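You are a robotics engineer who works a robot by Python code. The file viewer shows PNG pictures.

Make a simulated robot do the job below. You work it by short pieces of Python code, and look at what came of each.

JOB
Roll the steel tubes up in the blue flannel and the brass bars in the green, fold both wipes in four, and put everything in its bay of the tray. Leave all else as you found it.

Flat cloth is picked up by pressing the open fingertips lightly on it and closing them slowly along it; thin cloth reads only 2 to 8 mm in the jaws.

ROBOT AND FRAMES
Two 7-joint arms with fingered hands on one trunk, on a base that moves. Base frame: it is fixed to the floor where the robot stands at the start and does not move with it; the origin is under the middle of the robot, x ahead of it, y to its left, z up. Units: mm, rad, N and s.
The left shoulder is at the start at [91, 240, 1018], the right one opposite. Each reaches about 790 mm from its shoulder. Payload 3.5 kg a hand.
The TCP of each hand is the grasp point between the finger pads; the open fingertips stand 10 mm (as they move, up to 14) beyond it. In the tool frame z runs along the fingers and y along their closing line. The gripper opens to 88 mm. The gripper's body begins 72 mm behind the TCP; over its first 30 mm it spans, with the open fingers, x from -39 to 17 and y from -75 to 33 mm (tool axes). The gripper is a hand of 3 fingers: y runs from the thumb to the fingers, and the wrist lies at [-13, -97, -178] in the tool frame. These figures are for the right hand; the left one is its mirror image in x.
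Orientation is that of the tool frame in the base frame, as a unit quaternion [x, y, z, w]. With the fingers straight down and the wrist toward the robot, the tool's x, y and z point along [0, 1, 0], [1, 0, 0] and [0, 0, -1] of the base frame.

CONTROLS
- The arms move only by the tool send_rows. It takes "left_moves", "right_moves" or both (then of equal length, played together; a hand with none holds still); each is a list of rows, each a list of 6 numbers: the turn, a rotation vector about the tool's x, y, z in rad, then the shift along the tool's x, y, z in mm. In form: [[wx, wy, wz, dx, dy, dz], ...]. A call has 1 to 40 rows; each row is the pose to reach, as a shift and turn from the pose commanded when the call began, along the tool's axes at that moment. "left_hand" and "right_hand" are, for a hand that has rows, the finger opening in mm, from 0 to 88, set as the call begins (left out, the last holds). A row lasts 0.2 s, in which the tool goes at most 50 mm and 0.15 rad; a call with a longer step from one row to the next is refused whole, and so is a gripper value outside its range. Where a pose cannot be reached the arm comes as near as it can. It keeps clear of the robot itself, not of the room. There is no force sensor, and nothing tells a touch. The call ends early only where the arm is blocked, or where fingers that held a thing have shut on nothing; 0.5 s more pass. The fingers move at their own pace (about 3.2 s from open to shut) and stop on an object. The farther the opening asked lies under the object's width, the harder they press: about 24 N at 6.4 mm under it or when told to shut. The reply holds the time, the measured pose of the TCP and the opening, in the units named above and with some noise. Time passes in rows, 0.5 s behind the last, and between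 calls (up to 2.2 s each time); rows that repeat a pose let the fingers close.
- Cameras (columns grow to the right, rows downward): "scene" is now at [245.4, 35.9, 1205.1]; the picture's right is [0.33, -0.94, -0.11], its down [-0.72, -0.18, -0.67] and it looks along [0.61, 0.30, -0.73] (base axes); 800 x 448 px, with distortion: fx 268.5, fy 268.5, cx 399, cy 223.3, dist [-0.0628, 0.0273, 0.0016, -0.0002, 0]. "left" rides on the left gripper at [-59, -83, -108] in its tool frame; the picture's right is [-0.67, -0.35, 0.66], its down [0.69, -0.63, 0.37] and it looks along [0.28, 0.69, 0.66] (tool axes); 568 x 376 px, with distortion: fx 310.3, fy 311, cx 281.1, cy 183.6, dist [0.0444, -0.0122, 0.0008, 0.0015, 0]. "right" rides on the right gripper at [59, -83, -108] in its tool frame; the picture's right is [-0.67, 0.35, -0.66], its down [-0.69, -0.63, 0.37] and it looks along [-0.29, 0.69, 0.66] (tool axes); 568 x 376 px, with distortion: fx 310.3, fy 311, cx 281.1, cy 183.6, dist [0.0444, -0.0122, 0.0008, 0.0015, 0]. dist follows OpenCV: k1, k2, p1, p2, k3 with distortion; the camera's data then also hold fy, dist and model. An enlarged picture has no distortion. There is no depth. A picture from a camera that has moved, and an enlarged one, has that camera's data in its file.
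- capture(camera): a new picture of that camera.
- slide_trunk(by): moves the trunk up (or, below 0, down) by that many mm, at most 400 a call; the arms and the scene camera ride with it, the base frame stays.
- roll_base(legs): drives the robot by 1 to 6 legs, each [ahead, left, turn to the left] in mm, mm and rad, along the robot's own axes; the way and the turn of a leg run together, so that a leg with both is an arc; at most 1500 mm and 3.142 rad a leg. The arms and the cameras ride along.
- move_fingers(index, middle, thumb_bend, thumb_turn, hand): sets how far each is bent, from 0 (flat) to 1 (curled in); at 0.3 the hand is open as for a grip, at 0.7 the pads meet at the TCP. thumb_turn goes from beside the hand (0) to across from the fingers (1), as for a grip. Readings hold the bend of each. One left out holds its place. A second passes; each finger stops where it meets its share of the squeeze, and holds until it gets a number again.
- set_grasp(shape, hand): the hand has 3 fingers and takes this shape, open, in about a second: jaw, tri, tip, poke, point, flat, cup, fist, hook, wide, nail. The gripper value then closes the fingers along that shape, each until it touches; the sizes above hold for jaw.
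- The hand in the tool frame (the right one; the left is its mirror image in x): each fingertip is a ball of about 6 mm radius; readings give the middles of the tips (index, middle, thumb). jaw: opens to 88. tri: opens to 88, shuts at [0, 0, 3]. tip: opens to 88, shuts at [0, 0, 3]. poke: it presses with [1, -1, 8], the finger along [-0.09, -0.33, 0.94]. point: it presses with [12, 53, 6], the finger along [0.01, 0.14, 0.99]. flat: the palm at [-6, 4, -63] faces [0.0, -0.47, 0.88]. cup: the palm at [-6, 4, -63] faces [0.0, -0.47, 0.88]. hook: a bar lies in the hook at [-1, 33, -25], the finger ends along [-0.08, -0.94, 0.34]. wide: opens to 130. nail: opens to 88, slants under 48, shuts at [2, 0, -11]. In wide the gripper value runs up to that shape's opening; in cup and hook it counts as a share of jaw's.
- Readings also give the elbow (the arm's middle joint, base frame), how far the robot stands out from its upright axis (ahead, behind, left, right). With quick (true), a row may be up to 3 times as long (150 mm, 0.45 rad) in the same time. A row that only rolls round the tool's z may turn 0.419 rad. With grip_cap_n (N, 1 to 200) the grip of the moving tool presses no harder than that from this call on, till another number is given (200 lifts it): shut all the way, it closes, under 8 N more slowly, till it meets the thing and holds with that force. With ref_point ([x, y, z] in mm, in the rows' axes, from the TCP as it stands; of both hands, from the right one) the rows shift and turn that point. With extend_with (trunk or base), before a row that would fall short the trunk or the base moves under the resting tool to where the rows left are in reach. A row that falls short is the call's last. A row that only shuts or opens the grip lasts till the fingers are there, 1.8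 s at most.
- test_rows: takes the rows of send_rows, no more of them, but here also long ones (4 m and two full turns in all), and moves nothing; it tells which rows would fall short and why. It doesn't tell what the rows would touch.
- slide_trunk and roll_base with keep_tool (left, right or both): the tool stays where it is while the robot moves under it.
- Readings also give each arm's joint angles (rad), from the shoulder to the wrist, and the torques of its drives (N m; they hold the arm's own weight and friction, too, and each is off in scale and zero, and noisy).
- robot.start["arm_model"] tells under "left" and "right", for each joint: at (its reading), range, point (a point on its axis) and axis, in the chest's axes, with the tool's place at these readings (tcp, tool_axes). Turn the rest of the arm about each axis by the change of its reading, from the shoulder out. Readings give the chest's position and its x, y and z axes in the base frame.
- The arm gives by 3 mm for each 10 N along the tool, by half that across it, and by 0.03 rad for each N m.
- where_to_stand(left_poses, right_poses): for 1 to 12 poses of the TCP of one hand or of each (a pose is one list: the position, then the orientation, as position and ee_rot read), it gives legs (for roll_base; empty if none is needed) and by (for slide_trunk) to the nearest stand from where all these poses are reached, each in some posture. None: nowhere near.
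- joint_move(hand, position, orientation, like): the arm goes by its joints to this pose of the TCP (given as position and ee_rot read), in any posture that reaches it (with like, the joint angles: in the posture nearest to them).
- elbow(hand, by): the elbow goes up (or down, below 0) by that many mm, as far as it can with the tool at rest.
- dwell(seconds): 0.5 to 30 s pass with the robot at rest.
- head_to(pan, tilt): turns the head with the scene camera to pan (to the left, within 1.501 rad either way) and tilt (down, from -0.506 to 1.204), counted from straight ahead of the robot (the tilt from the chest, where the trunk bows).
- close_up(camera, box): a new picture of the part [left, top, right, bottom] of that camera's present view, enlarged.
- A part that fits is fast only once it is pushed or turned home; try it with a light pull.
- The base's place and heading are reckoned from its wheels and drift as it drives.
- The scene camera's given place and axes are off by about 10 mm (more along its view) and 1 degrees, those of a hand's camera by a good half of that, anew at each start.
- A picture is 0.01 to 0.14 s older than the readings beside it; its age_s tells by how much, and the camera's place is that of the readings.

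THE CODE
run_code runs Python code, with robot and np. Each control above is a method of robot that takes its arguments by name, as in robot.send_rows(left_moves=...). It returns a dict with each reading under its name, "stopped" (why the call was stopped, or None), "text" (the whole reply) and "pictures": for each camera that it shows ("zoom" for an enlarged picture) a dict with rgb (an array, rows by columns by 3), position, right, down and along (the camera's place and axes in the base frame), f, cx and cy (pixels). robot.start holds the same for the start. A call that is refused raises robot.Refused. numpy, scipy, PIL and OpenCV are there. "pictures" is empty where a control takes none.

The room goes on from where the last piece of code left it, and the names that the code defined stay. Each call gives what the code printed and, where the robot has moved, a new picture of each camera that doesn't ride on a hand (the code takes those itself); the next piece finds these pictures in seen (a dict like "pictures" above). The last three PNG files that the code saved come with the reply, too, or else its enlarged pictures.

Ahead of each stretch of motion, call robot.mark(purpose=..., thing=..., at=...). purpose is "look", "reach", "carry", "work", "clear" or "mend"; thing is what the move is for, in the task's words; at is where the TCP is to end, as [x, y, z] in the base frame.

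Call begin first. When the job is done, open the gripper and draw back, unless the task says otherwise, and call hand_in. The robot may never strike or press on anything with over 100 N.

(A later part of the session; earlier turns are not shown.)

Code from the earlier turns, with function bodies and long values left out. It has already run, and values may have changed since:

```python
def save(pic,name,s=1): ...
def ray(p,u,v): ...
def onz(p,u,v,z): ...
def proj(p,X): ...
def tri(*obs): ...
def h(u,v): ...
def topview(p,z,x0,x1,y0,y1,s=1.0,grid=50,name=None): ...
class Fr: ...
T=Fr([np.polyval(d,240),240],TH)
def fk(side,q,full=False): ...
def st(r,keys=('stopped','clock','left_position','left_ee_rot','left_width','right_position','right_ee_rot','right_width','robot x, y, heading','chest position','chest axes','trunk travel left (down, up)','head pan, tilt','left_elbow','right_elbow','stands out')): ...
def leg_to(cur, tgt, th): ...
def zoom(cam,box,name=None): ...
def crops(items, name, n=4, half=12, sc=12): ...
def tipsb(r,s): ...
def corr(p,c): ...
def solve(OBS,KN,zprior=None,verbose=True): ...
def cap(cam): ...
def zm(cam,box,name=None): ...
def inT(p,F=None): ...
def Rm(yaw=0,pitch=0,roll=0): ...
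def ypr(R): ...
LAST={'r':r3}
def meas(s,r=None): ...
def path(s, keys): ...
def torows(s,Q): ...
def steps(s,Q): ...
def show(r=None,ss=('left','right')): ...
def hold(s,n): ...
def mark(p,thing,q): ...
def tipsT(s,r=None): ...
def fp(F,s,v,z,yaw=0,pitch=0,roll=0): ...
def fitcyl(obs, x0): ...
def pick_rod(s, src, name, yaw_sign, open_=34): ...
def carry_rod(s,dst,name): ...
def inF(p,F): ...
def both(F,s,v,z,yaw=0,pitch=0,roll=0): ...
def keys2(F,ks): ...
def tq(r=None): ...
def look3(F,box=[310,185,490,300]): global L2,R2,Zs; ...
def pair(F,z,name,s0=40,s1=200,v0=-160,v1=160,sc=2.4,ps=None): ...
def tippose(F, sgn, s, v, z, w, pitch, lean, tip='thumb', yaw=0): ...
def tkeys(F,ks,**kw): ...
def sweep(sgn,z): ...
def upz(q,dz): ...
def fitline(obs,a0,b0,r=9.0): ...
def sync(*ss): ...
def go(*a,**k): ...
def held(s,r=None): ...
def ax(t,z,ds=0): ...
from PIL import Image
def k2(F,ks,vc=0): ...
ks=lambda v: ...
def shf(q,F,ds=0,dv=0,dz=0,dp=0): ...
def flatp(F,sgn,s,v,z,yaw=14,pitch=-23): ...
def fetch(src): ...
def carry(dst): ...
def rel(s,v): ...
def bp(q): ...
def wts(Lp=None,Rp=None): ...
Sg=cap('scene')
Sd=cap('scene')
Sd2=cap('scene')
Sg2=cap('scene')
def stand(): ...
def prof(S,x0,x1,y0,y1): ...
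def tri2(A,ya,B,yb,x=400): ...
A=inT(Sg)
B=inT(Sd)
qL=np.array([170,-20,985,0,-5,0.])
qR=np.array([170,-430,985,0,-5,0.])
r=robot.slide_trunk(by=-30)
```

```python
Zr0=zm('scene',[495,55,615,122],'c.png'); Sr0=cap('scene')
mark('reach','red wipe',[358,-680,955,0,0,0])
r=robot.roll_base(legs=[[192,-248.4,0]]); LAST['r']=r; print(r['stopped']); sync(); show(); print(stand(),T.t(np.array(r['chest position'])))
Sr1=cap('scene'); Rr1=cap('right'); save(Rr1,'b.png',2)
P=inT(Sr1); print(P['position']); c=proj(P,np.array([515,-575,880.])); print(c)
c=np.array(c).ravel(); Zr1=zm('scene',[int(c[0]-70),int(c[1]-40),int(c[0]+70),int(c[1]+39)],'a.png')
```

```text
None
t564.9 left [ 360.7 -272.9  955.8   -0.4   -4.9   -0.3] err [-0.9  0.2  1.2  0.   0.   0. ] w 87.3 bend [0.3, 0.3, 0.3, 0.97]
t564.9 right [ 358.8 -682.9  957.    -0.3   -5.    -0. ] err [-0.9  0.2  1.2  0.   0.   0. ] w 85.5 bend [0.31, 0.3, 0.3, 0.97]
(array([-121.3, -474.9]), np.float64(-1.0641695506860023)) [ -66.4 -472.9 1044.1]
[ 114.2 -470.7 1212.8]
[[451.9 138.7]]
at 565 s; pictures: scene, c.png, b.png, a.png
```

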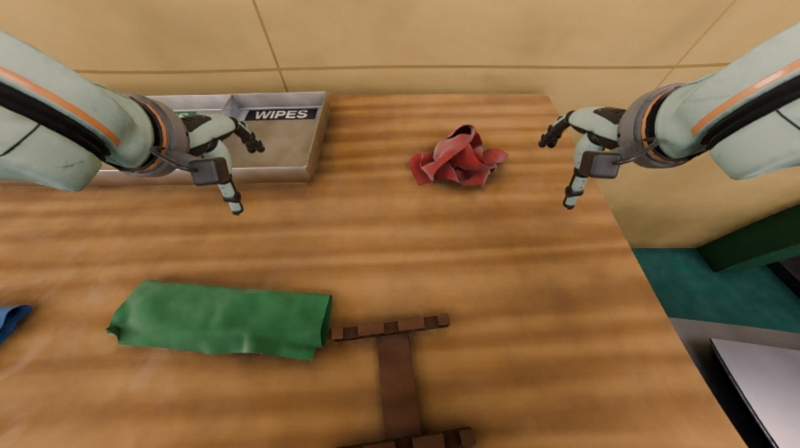

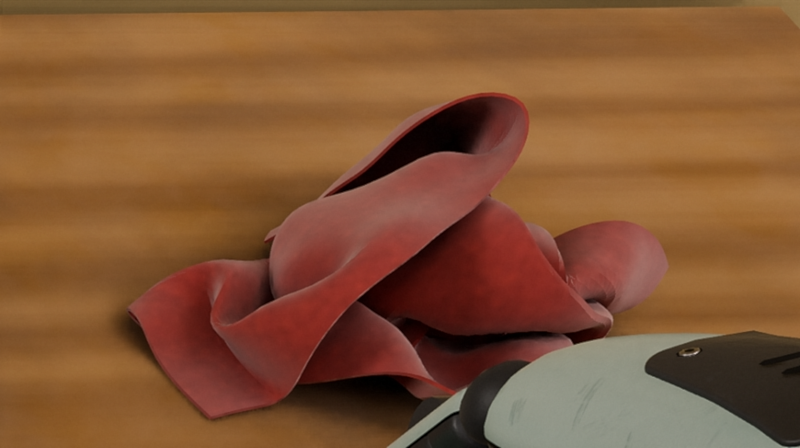

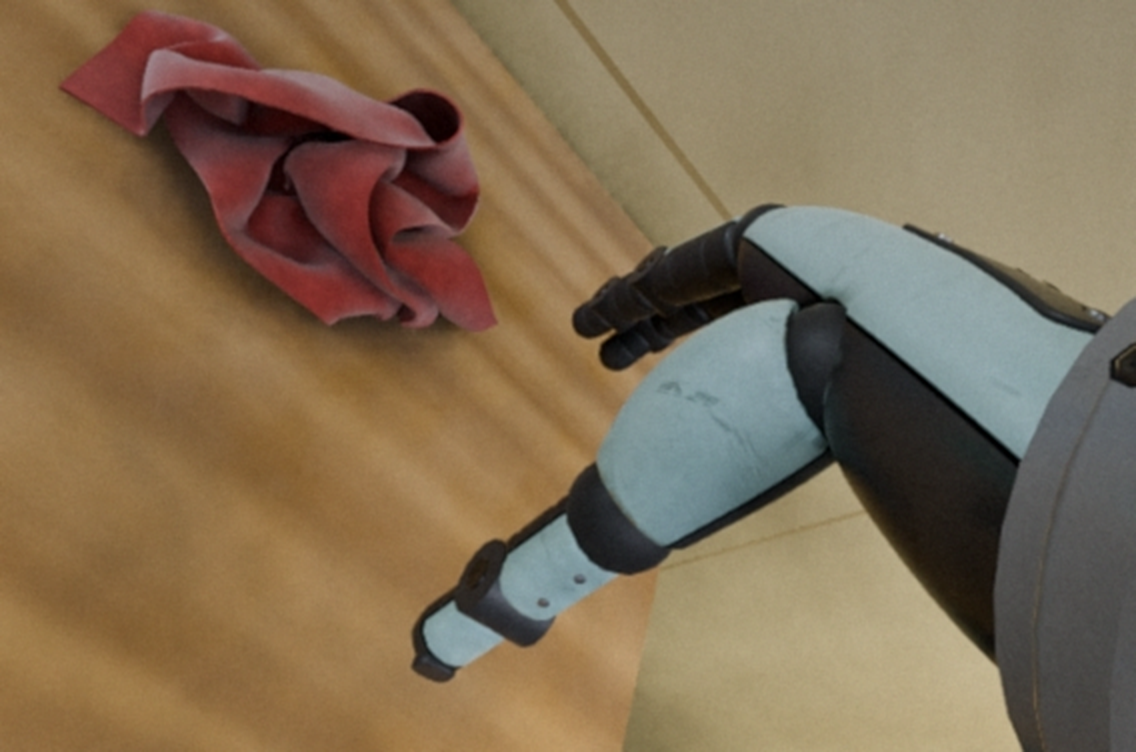

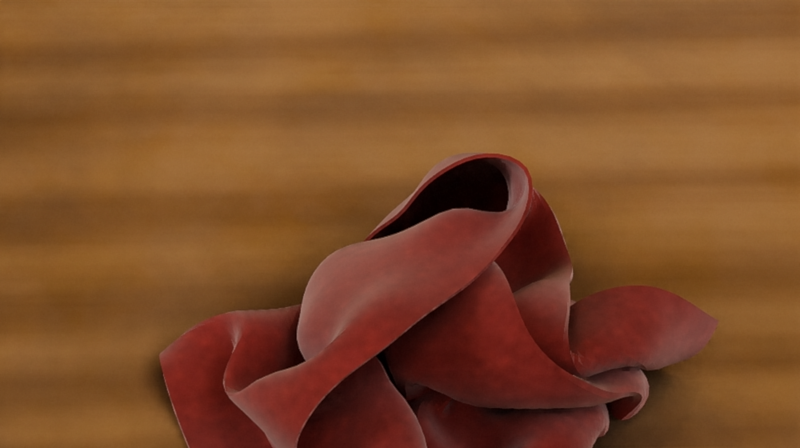

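```python
Zr1=zm('scene',[395,118,525,191],'a.png')
Zr2=zm('right',[15,0,275,172]); save(Zr2,'b.png',2); print(Zr2['rgb'].shape)
Lr1=cap('left'); save(Lr1,'c.png',2)
```

```text
(377, 568, 3)
at 565 s; pictures: a.png, b.png, c.png
```

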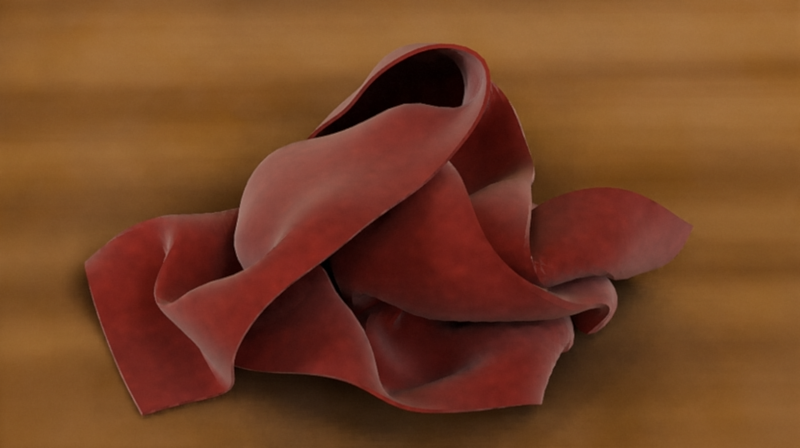

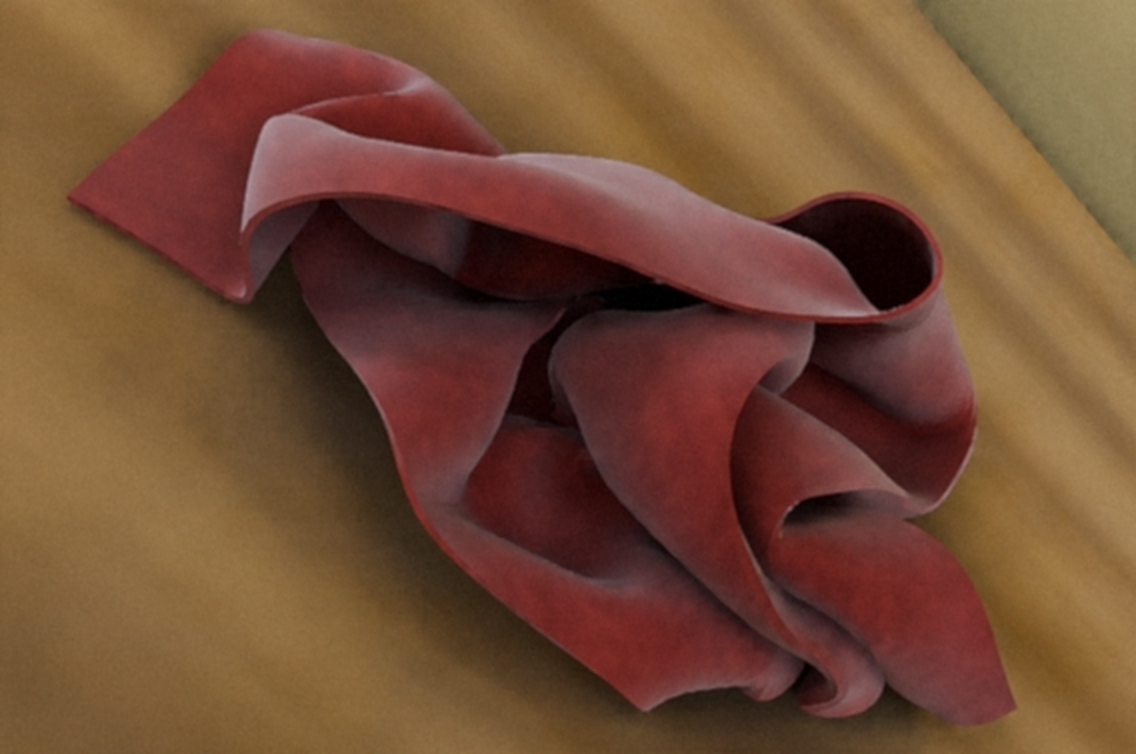

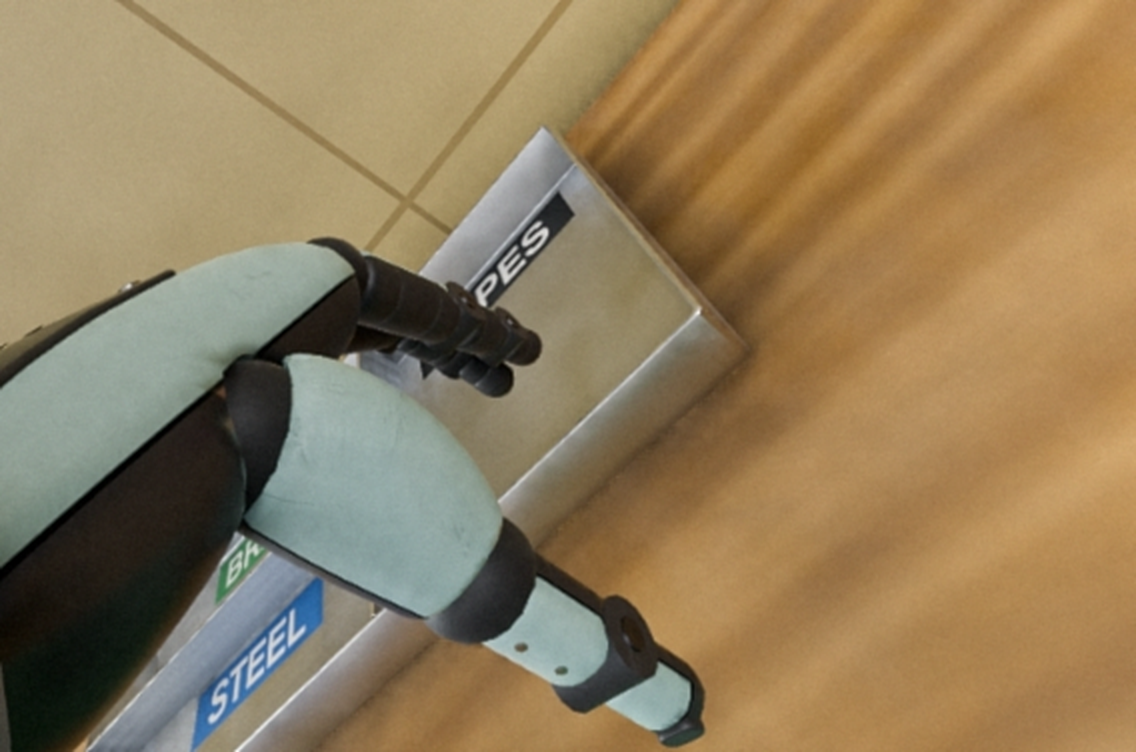

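```python
A=inT(Zr1); B=inT(Zr2); C=inT(Zr0)
pts={'A':((141,414),(68,198),(210,418)),'A2 (near edge bend)':((232,389),(246,301),(288,395)),'A3 (left edge top)':((85,265),(255,33),(128,308)),
'B':((542,403),(645,712),None),'C':((692,228),(1016,708),None),'Bedge':((385,396),(420,515),None),'B2':((573,335),(768,698),None),'ridge':((160,303),(272,120),(212,320))}
for k_,(a,b,c) in pts.items():
    ob=[(A,*a),(B,*h(*b))]
    print(k_,tri(*ob), tri((A,*a),(C,*c)) if c else '')
print(h(100,100))
P=inT(Sr1)
print('rack far rail',onz(P,334,330,866),onz(P,449,316,866),'roll end',onz(P,331,296,865),'tray',onz(P,309,167,888),onz(P,327,93,888),'table right',onz(P,546,95,850),onz(P,730,445,850))
```

```text
A (array([ 428.8, -507.5,  849.4]), [0.4, 0.4]) (array([ 431.1, -507.5,  846.8]), [0.4, 0.4])
A2 (near edge bend) (array([ 433.4, -534.6,  854.6]), [0.4, 0.4]) (array([ 436.6, -534.8,  851.2]), [0.7, 0.7])
A3 (left edge top) (array([ 483. , -492.7,  855.9]), [1.0, 1.0]) (array([ 491.3, -492.8,  850.3]), [0.8, 0.8])
B (array([ 426. , -625.7,  853.9]), [0.3, 0.3]) 
C (array([ 482. , -678.9,  869.4]), [0.6, 0.6]) 
Bedge (array([ 422.6, -577.9,  859.6]), [1.4, 1.4]) 
B2 (array([ 451.3, -640.1,  853.7]), [1.0, 1.0]) 
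ridge (array([ 458.1, -514.1,  865.4]), [0.1, 0.1]) (array([ 466.5, -513.8,  859.5]), [2.2, 2.2])
(49.75, 49.75)
rack far rail [ 183.2 -389.   866. ] [ 197.2 -532.9  866. ] roll end [ 226.6 -380.2  865. ] tray [ 441.2 -322.4  888. ] [ 664.  -323.2  888. ] table right [ 708.3 -834.1  850. ] [  65.3 -813.   850. ]
at 565 s; pictures: none, as the robot has not moved
```

```python
gL=np.array([447,-518,857.5,-28,-4,0.]); gR=np.array([436,-613,857.5,28,-3,0.])
mark('reach','red wipe',gL)
r=go(L=[(7,[420,-470,945,-20,-4,0]),(5,upz(gL,45))],R=[(7,[415,-640,940,20,-3,0]),(5,upz(gR,45))],lh=27,rh=25)
L2=cap('left'); R2=cap('right'); save(L2,'b.png',2); save(R2,'c.png',2)
Zs=zm('scene',[385,110,535,194],'a.png')
print(tipsT('left'),tipsT('right'))
```

```text
t567.8 left [ 447.9 -519.7  902.1  -28.1   -3.8    0.1] err [ 0.9 -1.7 -0.4 -0.1  0.2  0.1] w 25.9 bend [0.58, 0.57, 0.6, 1.0]
t567.8 right [ 436.8 -615.   902.2   28.    -3.     0.1] err [ 0.8 -2.  -0.3  0.  -0.   0.1] w 25.2 bend [0.59, 0.59, 0.58, 1.0]
[[ 463.1 -533.4  900.2]
 [ 470.7 -521.2  899.9]
 [ 430.3 -509.7  897.7]] [[ 451.1 -601.9  900.4]
 [ 456.8 -614.5  899.8]
 [ 420.1 -623.7  899.3]]
at 568 s; pictures: scene, b.png, c.png, a.png
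```

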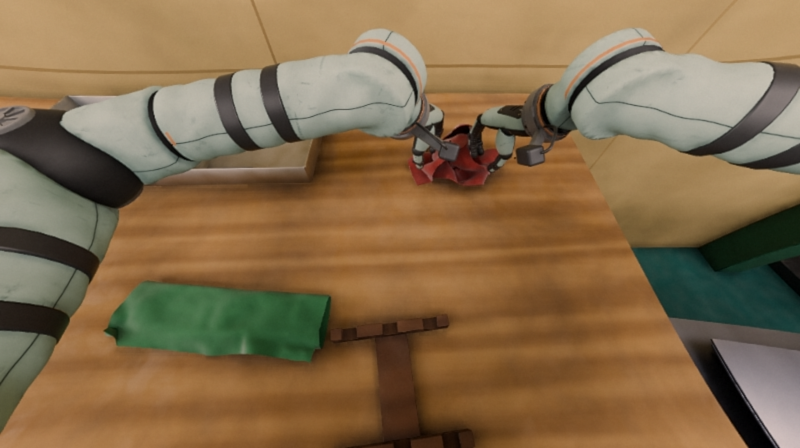

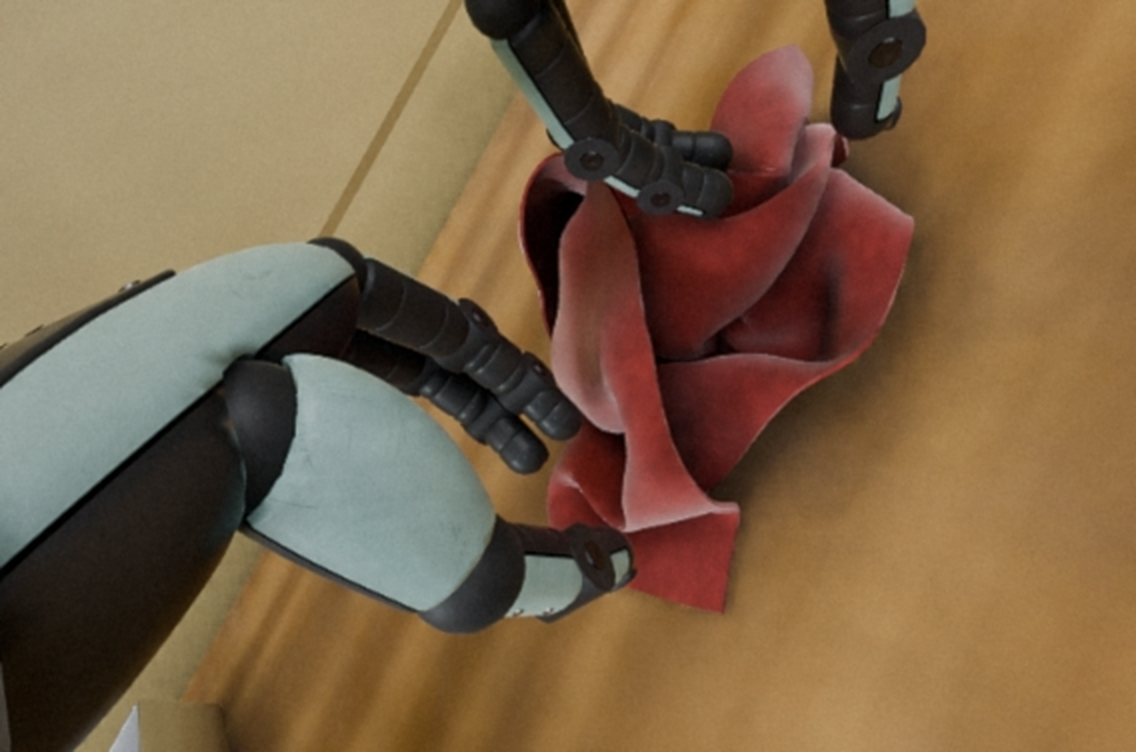

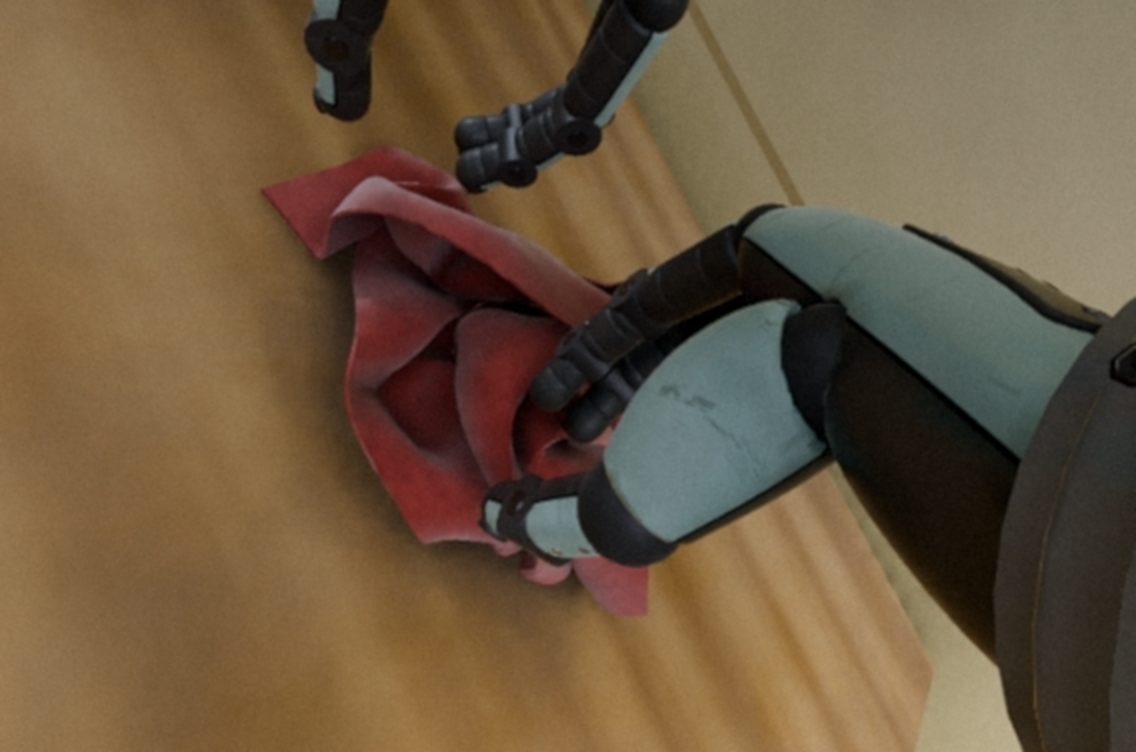

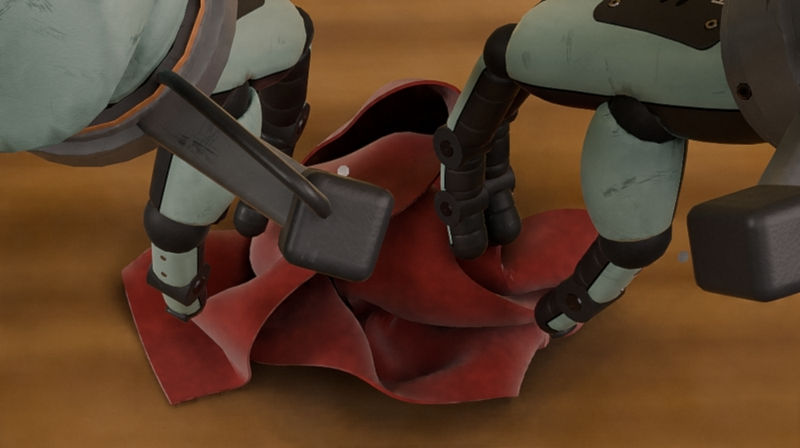

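```python
A=inT(L2); B=inT(R2); Z=inT(Zs)
for k_,a,b in [('A',(724,612),(262,189)),('A2',(739,505),(322,260)),('B',(913,219),(423,543)),('ridge',(624,529),(372,178)),('Bedge',(852,361),(348,395)),('B2',(838,168),(515,550)),('C',(797,44),(647,614)),('hollow far',(722,345),(455,355)),('overfold',(770,270),(485,470))]:
    print(k_,tri((A,*h(*a)),(B,*h(*b))))
from PIL import ImageDraw
def draw(p,pts,name,s=2,col='yellow'):
    P=inT(p); im=Image.fromarray(p['rgb']); im=im.resize((int(im.width*s),int(im.height*s)),Image.BICUBIC); d=ImageDraw.Draw(im)
    for X in pts:
        x,y=np.array(proj(P,np.array(X,float))).ravel()[:2]; x=(x+.5)*s; y=(y+.5)*s
        d.ellipse([x-4,y-4,x+4,y+4],outline=col,width=2)
    im.save(name)
pp=[[*t[:2],z] for s_ in ('left','right') for t in tipsT(s_) for z in (852,865)]
draw(L2,pp,'b.png'); draw(R2,pp,'c.png'); draw(Zr1,pp,'a.png',1.4)
```

```text
A (array([ 426.2, -508.5,  854.4]), [0.0, 0.0])
A2 (array([ 433.1, -534.5,  856.9]), [0.3, 0.3])
B (array([ 424.2, -623.2,  855.5]), [0.1, 0.1])
ridge (array([ 453.8, -514.4,  869.9]), [0.2, 0.2])
Bedge (array([ 417.8, -578.2,  863.1]), [0.3, 0.3])
B2 (array([ 451.7, -639.1,  857.1]), [0.0, 0.0])
C (array([ 477.6, -677.3,  871.2]), [0.3, 0.3])
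hollow far (array([ 458.7, -575.3,  862.1]), [0.8, 0.8])
overfold (array([ 473.3, -613.1,  836.8]), [0.8, 0.8])
at 568 s; pictures: b.png, c.png, a.png
```

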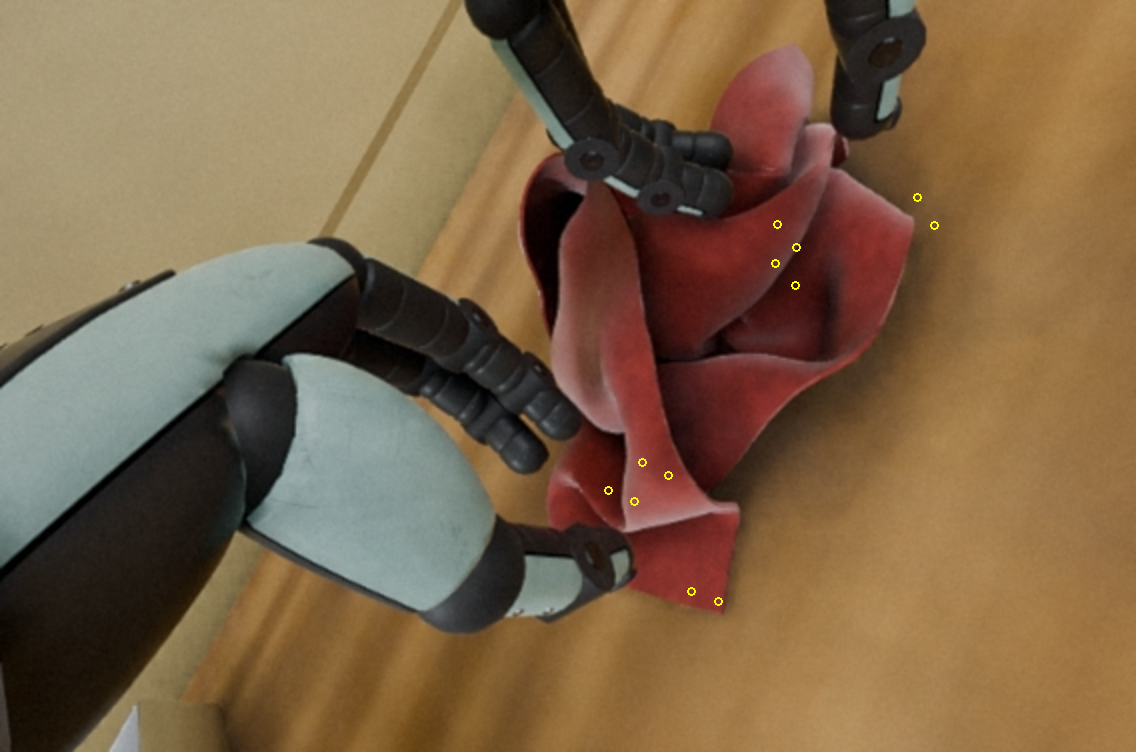

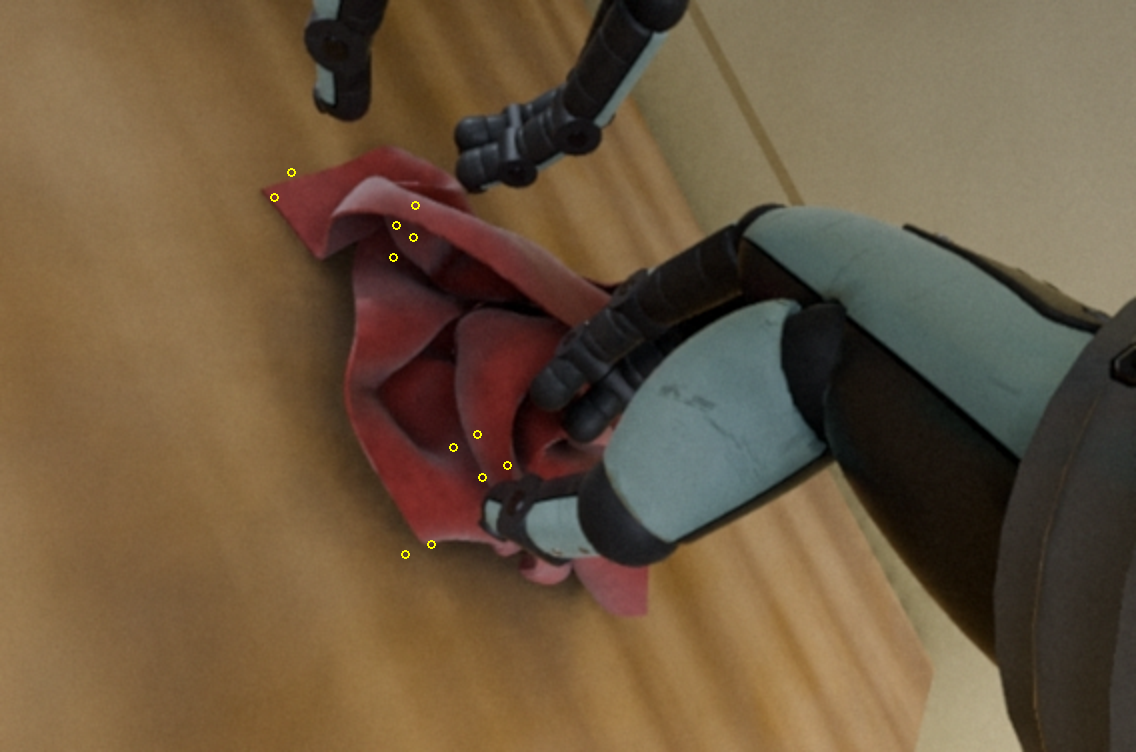

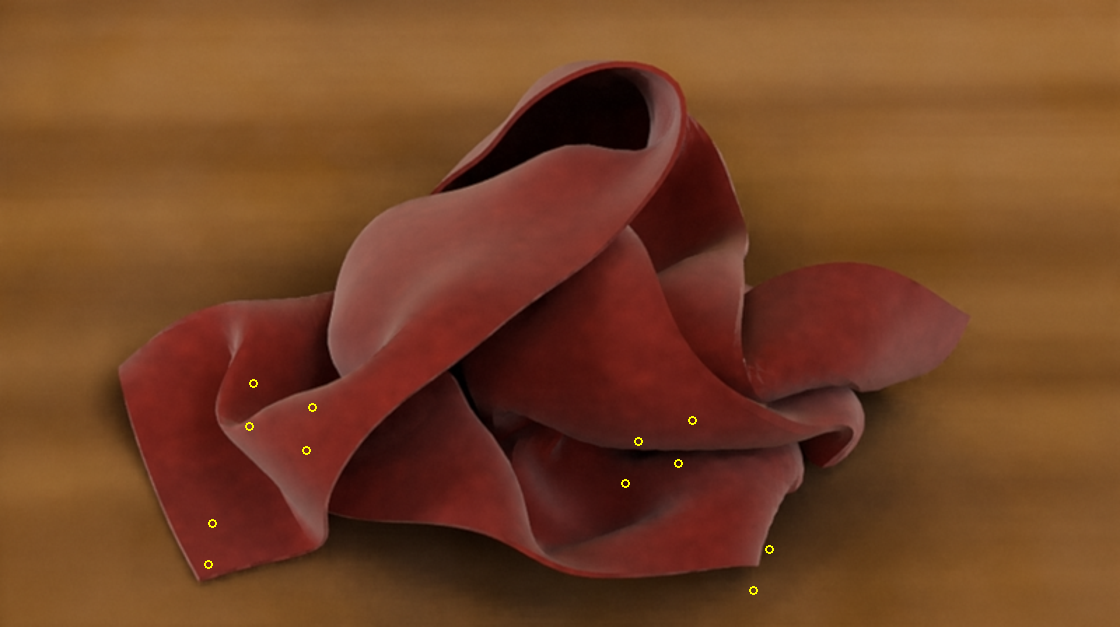

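```python
gL=np.array([445.5,-509.5,858.8,-8,-3.5,0.]); gR=np.array([428,-610.5,858.8,30,-3.5,0.])
r=go(L=[(4,upz(gL,22)),(4,gL)],R=[(4,upz(gR,22)),(4,gR)])
L2=cap('left'); R2=cap('right'); save(L2,'b.png',2); save(R2,'c.png',2)
Zs=zm('scene',[385,120,535,204],'a.png')
print(tipsT('left'),tipsT('right')); tq()
```

```text
t569.8 left [ 445.7 -511.1  861.4   -8.1   -3.7   -0.1] err [ 0.2 -1.6  2.6 -0.1 -0.2 -0.1] w 26.3 bend [0.57, 0.57, 0.59, 1.0]
t569.8 right [ 428.  -611.8  861.8   29.9   -3.7   -0.2] err [-0.  -1.3  3.  -0.1 -0.2 -0.2] w 26.3 bend [0.6, 0.59, 0.58, 1.0]
[[ 464.8 -518.6  859.9]
 [ 467.7 -504.7  859.1]
 [ 427.2 -508.3  858.1]] [[ 441.9 -598.2  860.2]
 [ 448.8 -611.4  860. ]
 [ 411.5 -621.1  858.7]]
[7.45, 2.32, 4.79, 0.38, 0.31, 0.23, 0.04] [7.4, 2.94, 3.11, 0.22, 0.57, -0.26, 0.06]
at 570 s; pictures: scene, b.png, c.png, a.png
```

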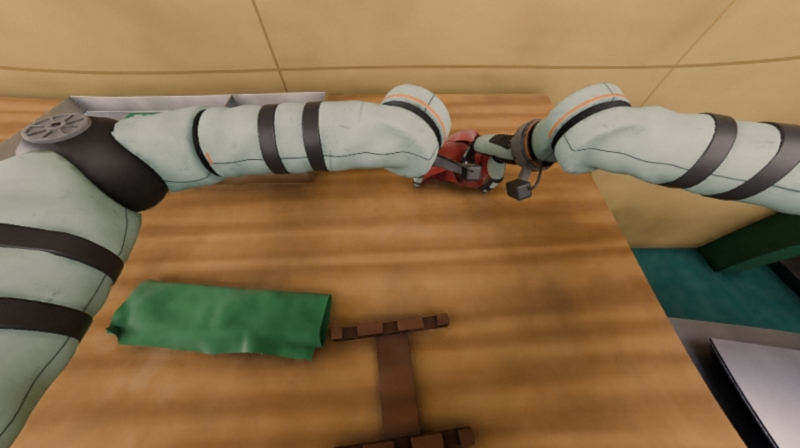

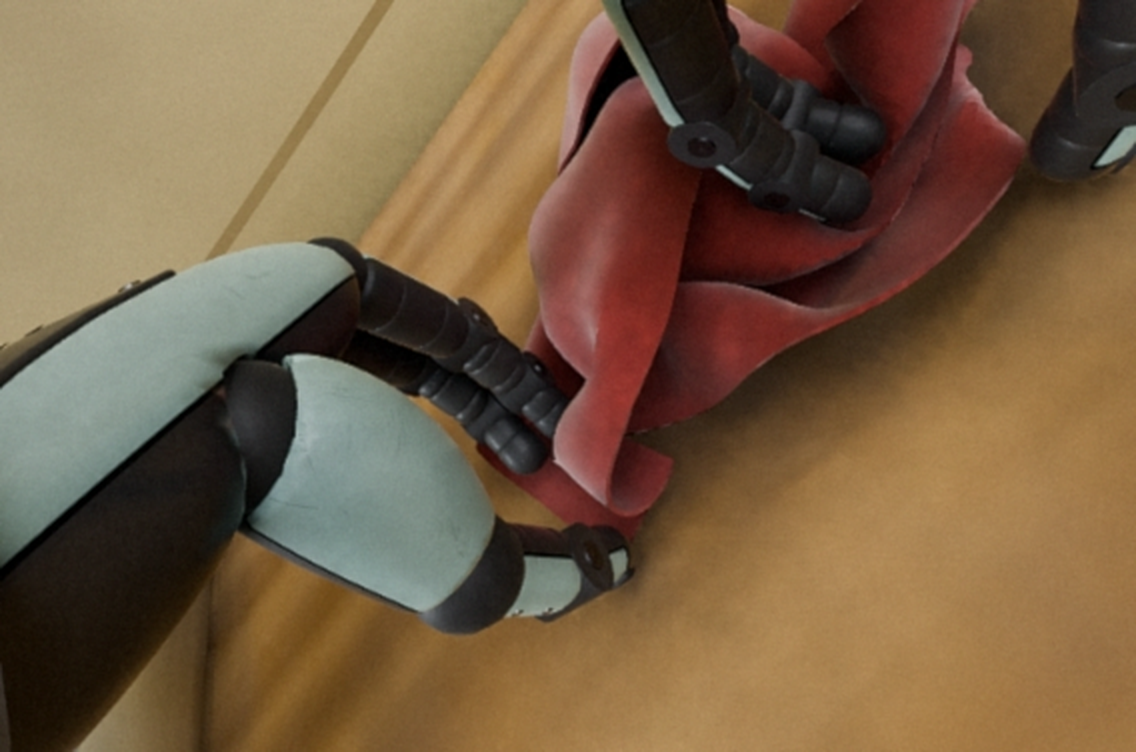

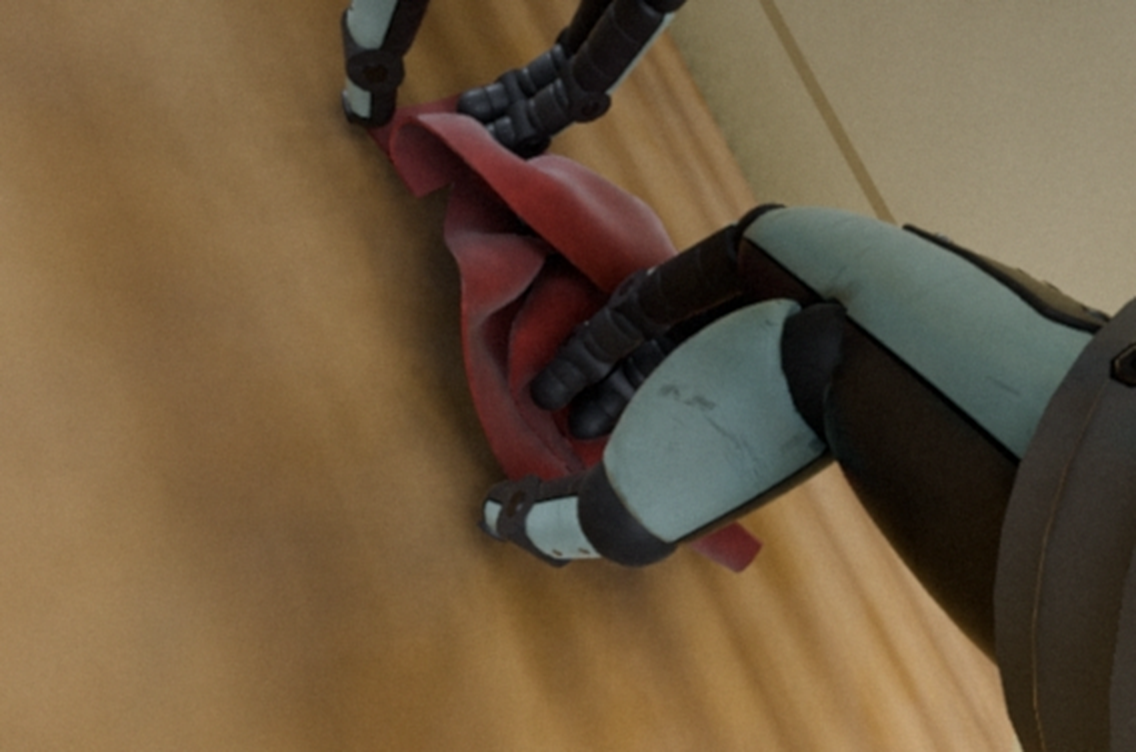

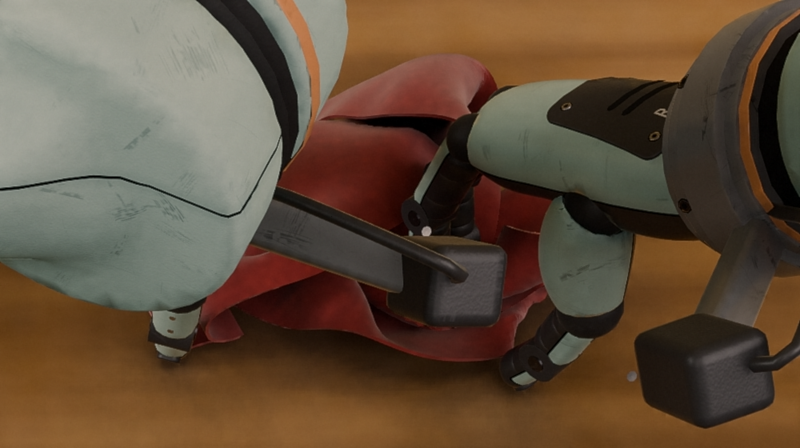

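```python
A=inT(L2); B=inT(R2); Z=inT(Zs)
for nm,px in [('rim1',(810,268)),('rim2',(875,237)),('rim3',(912,188)),('rim4',(935,120))]:
    print(nm,[onz(A,*h(*px),z)[:2] for z in (853,857)])
for nm,px in [('edge1',(880,305)),('edge2',(960,240)),('edge3',(1005,185)),('B',(1026,147)),('redge',(975,95))]:
    print(nm,[onz(A,*h(*px),z)[:2] for z in (855,860,865)])
for nm,px in [('edge1',(464,350)),('edge2',(475,410)),('edge3',(498,465)),('rim',(510,380)),('rim',(530,440))]:
    print(nm,[onz(B,*h(*px),z)[:2] for z in (855,860,865)])
za=zm('left',[330,0,568,158]); save(za,'b.png',2)
zb=zm('right',[190,130,400,270]); save(zb,'c.png',2)
```

```text
rim1 [array([ 441.3, -584.3]), array([ 437.9, -583.4])]
rim2 [array([ 433.9, -595.9]), array([ 430.8, -594.5])]
rim3 [array([ 435.3, -607.7]), array([ 432.2, -605.9])]
rim4 [array([ 442.8, -622.4]), array([ 439.3, -620.1])]
edge1 [array([ 420.7, -583.9]), array([ 417.3, -582.8]), array([ 413.9, -581.6])]
edge2 [array([ 417.8, -600.7]), array([ 414.5, -598.7]), array([ 411.3, -596.8])]
edge3 [array([ 418.9, -612.5]), array([ 415.5, -610. ]), array([ 412.2, -607.6])]
B [array([ 421.1, -620. ]), array([ 417.7, -617.2]), array([ 414.3, -614.4])]
redge [array([ 437.7, -627.8]), array([ 433.5, -624.7]), array([ 429.4, -621.5])]
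edge1 [array([ 422.8, -579.8]), array([ 417.9, -581.2]), array([ 413. , -582.7])]
edge2 [array([ 417.6, -595.5]), array([ 413. , -596.2]), array([ 408.3, -597. ])]
edge3 [array([ 417.1, -610.1]), array([ 412.5, -610.3]), array([ 407.8, -610.4])]
rim [array([ 433.7, -590.8]), array([ 428.4, -591.8]), array([ 423. , -592.7])]
rim [array([ 431. , -607.7]), array([ 425.8, -607.9]), array([ 420.5, -608.1])]
at 570 s; pictures: b.png, c.png
```

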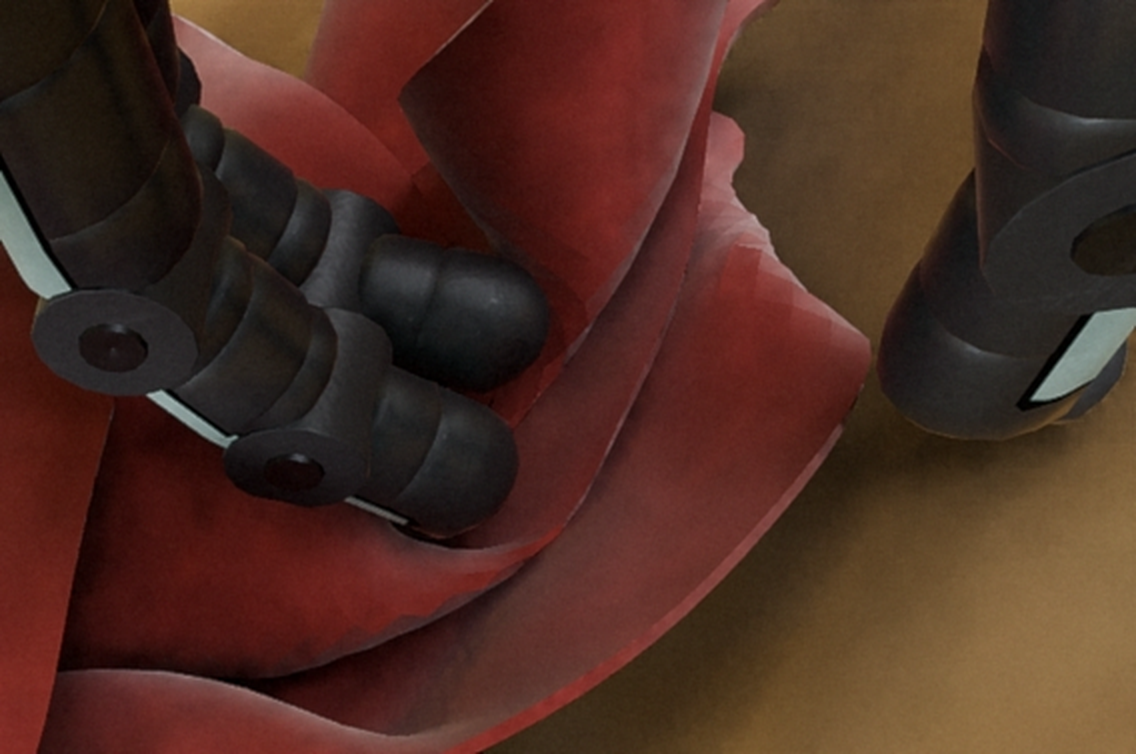

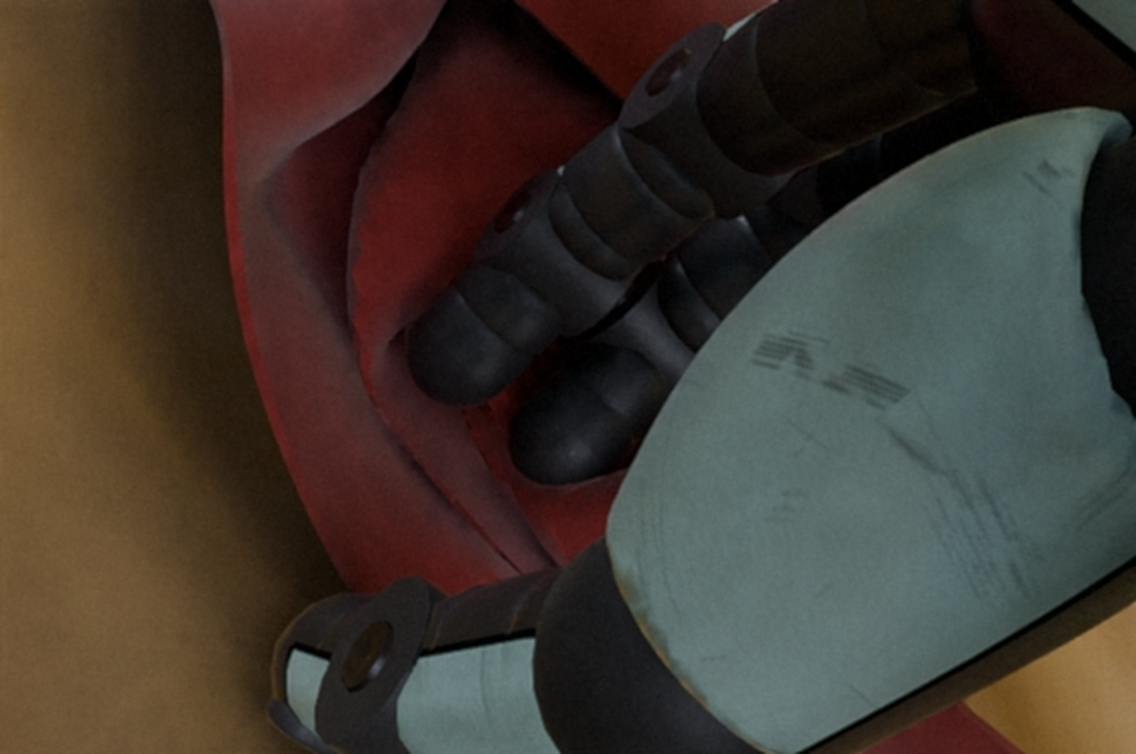

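```python
mark('work','red wipe',upz(gL,60))
g1=gL+np.array([4,-0.5,0,0,-1.5,0])
hR=np.array([392,-632,895,30,-3.5,0.])
r=go(L=[(5,g1),(3,g1)],R=[(3,gR+np.array([-4,-2,24,0,0,0])),(5,hR)],lh=0,grip_cap_n=20)
print(held('left'))
r=go(L=[(3,upz(g1,14)),(4,g1+np.array([-8,12,60,2,0,0]))])
print(held('left'))
L2=cap('left'); R2=cap('right'); save(L2,'b.png',2); save(R2,'c.png',2)
Zs=zm('scene',[365,100,545,201],'a.png')
```

```text
t572.5 left [ 449.9 -512.5  861.4   -8.1   -5.    -0. ] err [ 0.4 -2.5  2.6 -0.1  0.  -0. ] w 0.0 bend [0.67, 0.73, 0.7, 1.0]
t572.5 right [ 392.7 -633.5  894.7   29.9   -3.4   -0. ] err [ 0.7 -1.5 -0.3 -0.1  0.1 -0. ] w 25.9 bend [0.59, 0.59, 0.58, 1.0]
4.3
t574.5 left [ 442.5 -499.9  919.4   -5.9   -4.8    0.1] err [ 1.  -1.9  0.6  0.1  0.2  0.1] w 0.0 bend [0.67, 0.73, 0.7, 1.0]
4.3
at 575 s; pictures: scene, b.png, c.png, a.png
```

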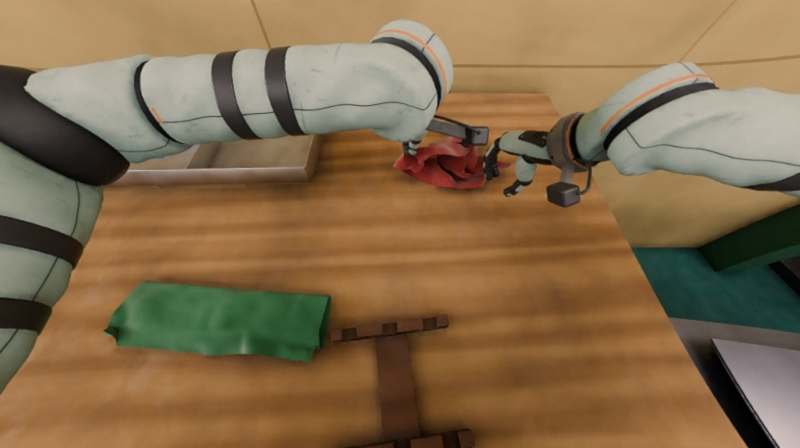

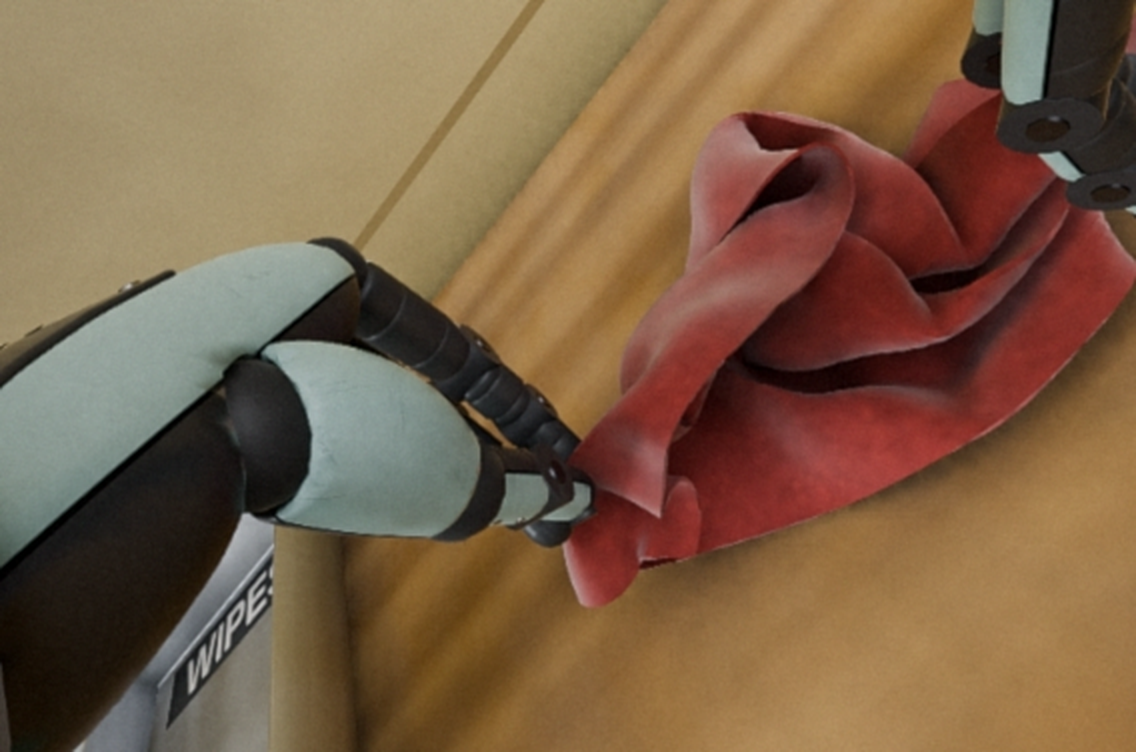

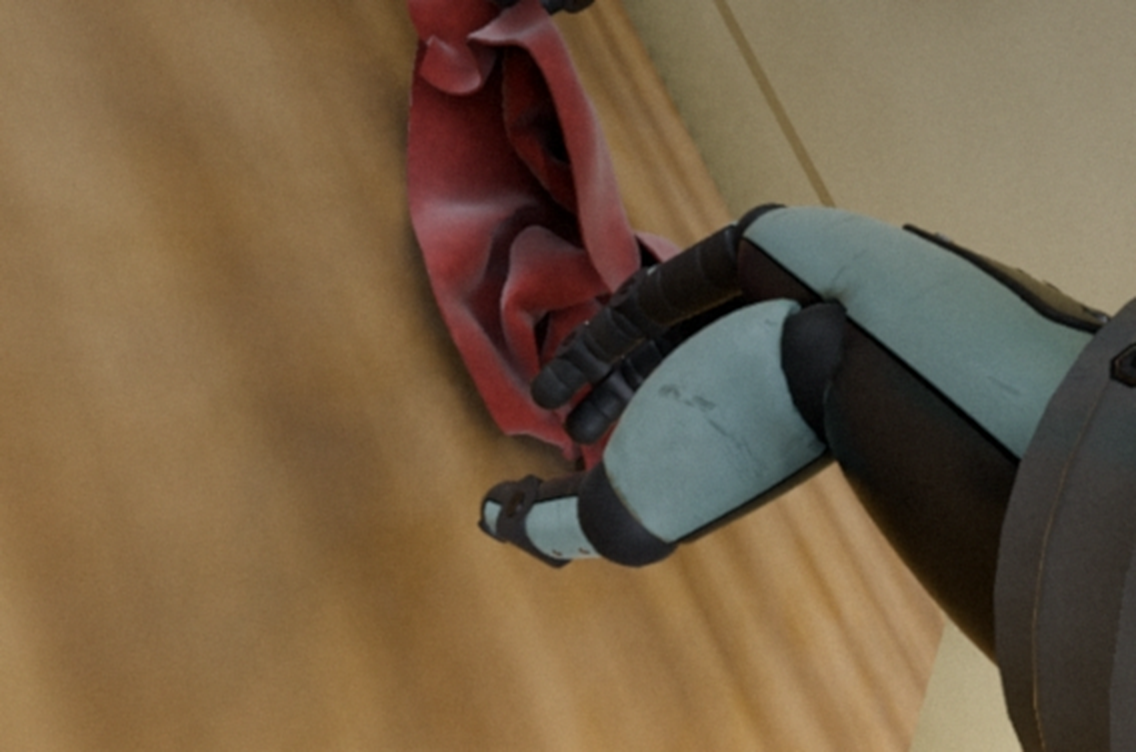

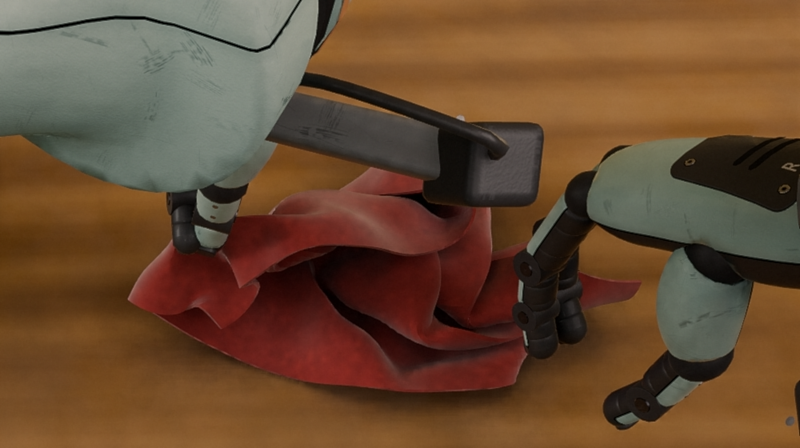

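```python
q=np.array([445,-510,1040,-8,-5,0.])
mark('work','red wipe',q)
r=go(L=[(9,q)])
print(held('left'))
L2=cap('left'); R2=cap('right'); save(L2,'b.png',2); save(R2,'c.png',2)
Zs=zm('scene',[340,70,570,199],'a.png')
```

```text
t576.8 left [ 446.1 -512.5 1040.1   -7.8   -4.7    0.2] err [ 1.1 -2.5  0.1  0.2  0.3  0.2] w 0.0 bend [0.67, 0.73, 0.7, 1.0]
4.3
at 577 s; pictures: scene, b.png, c.png, a.png
```

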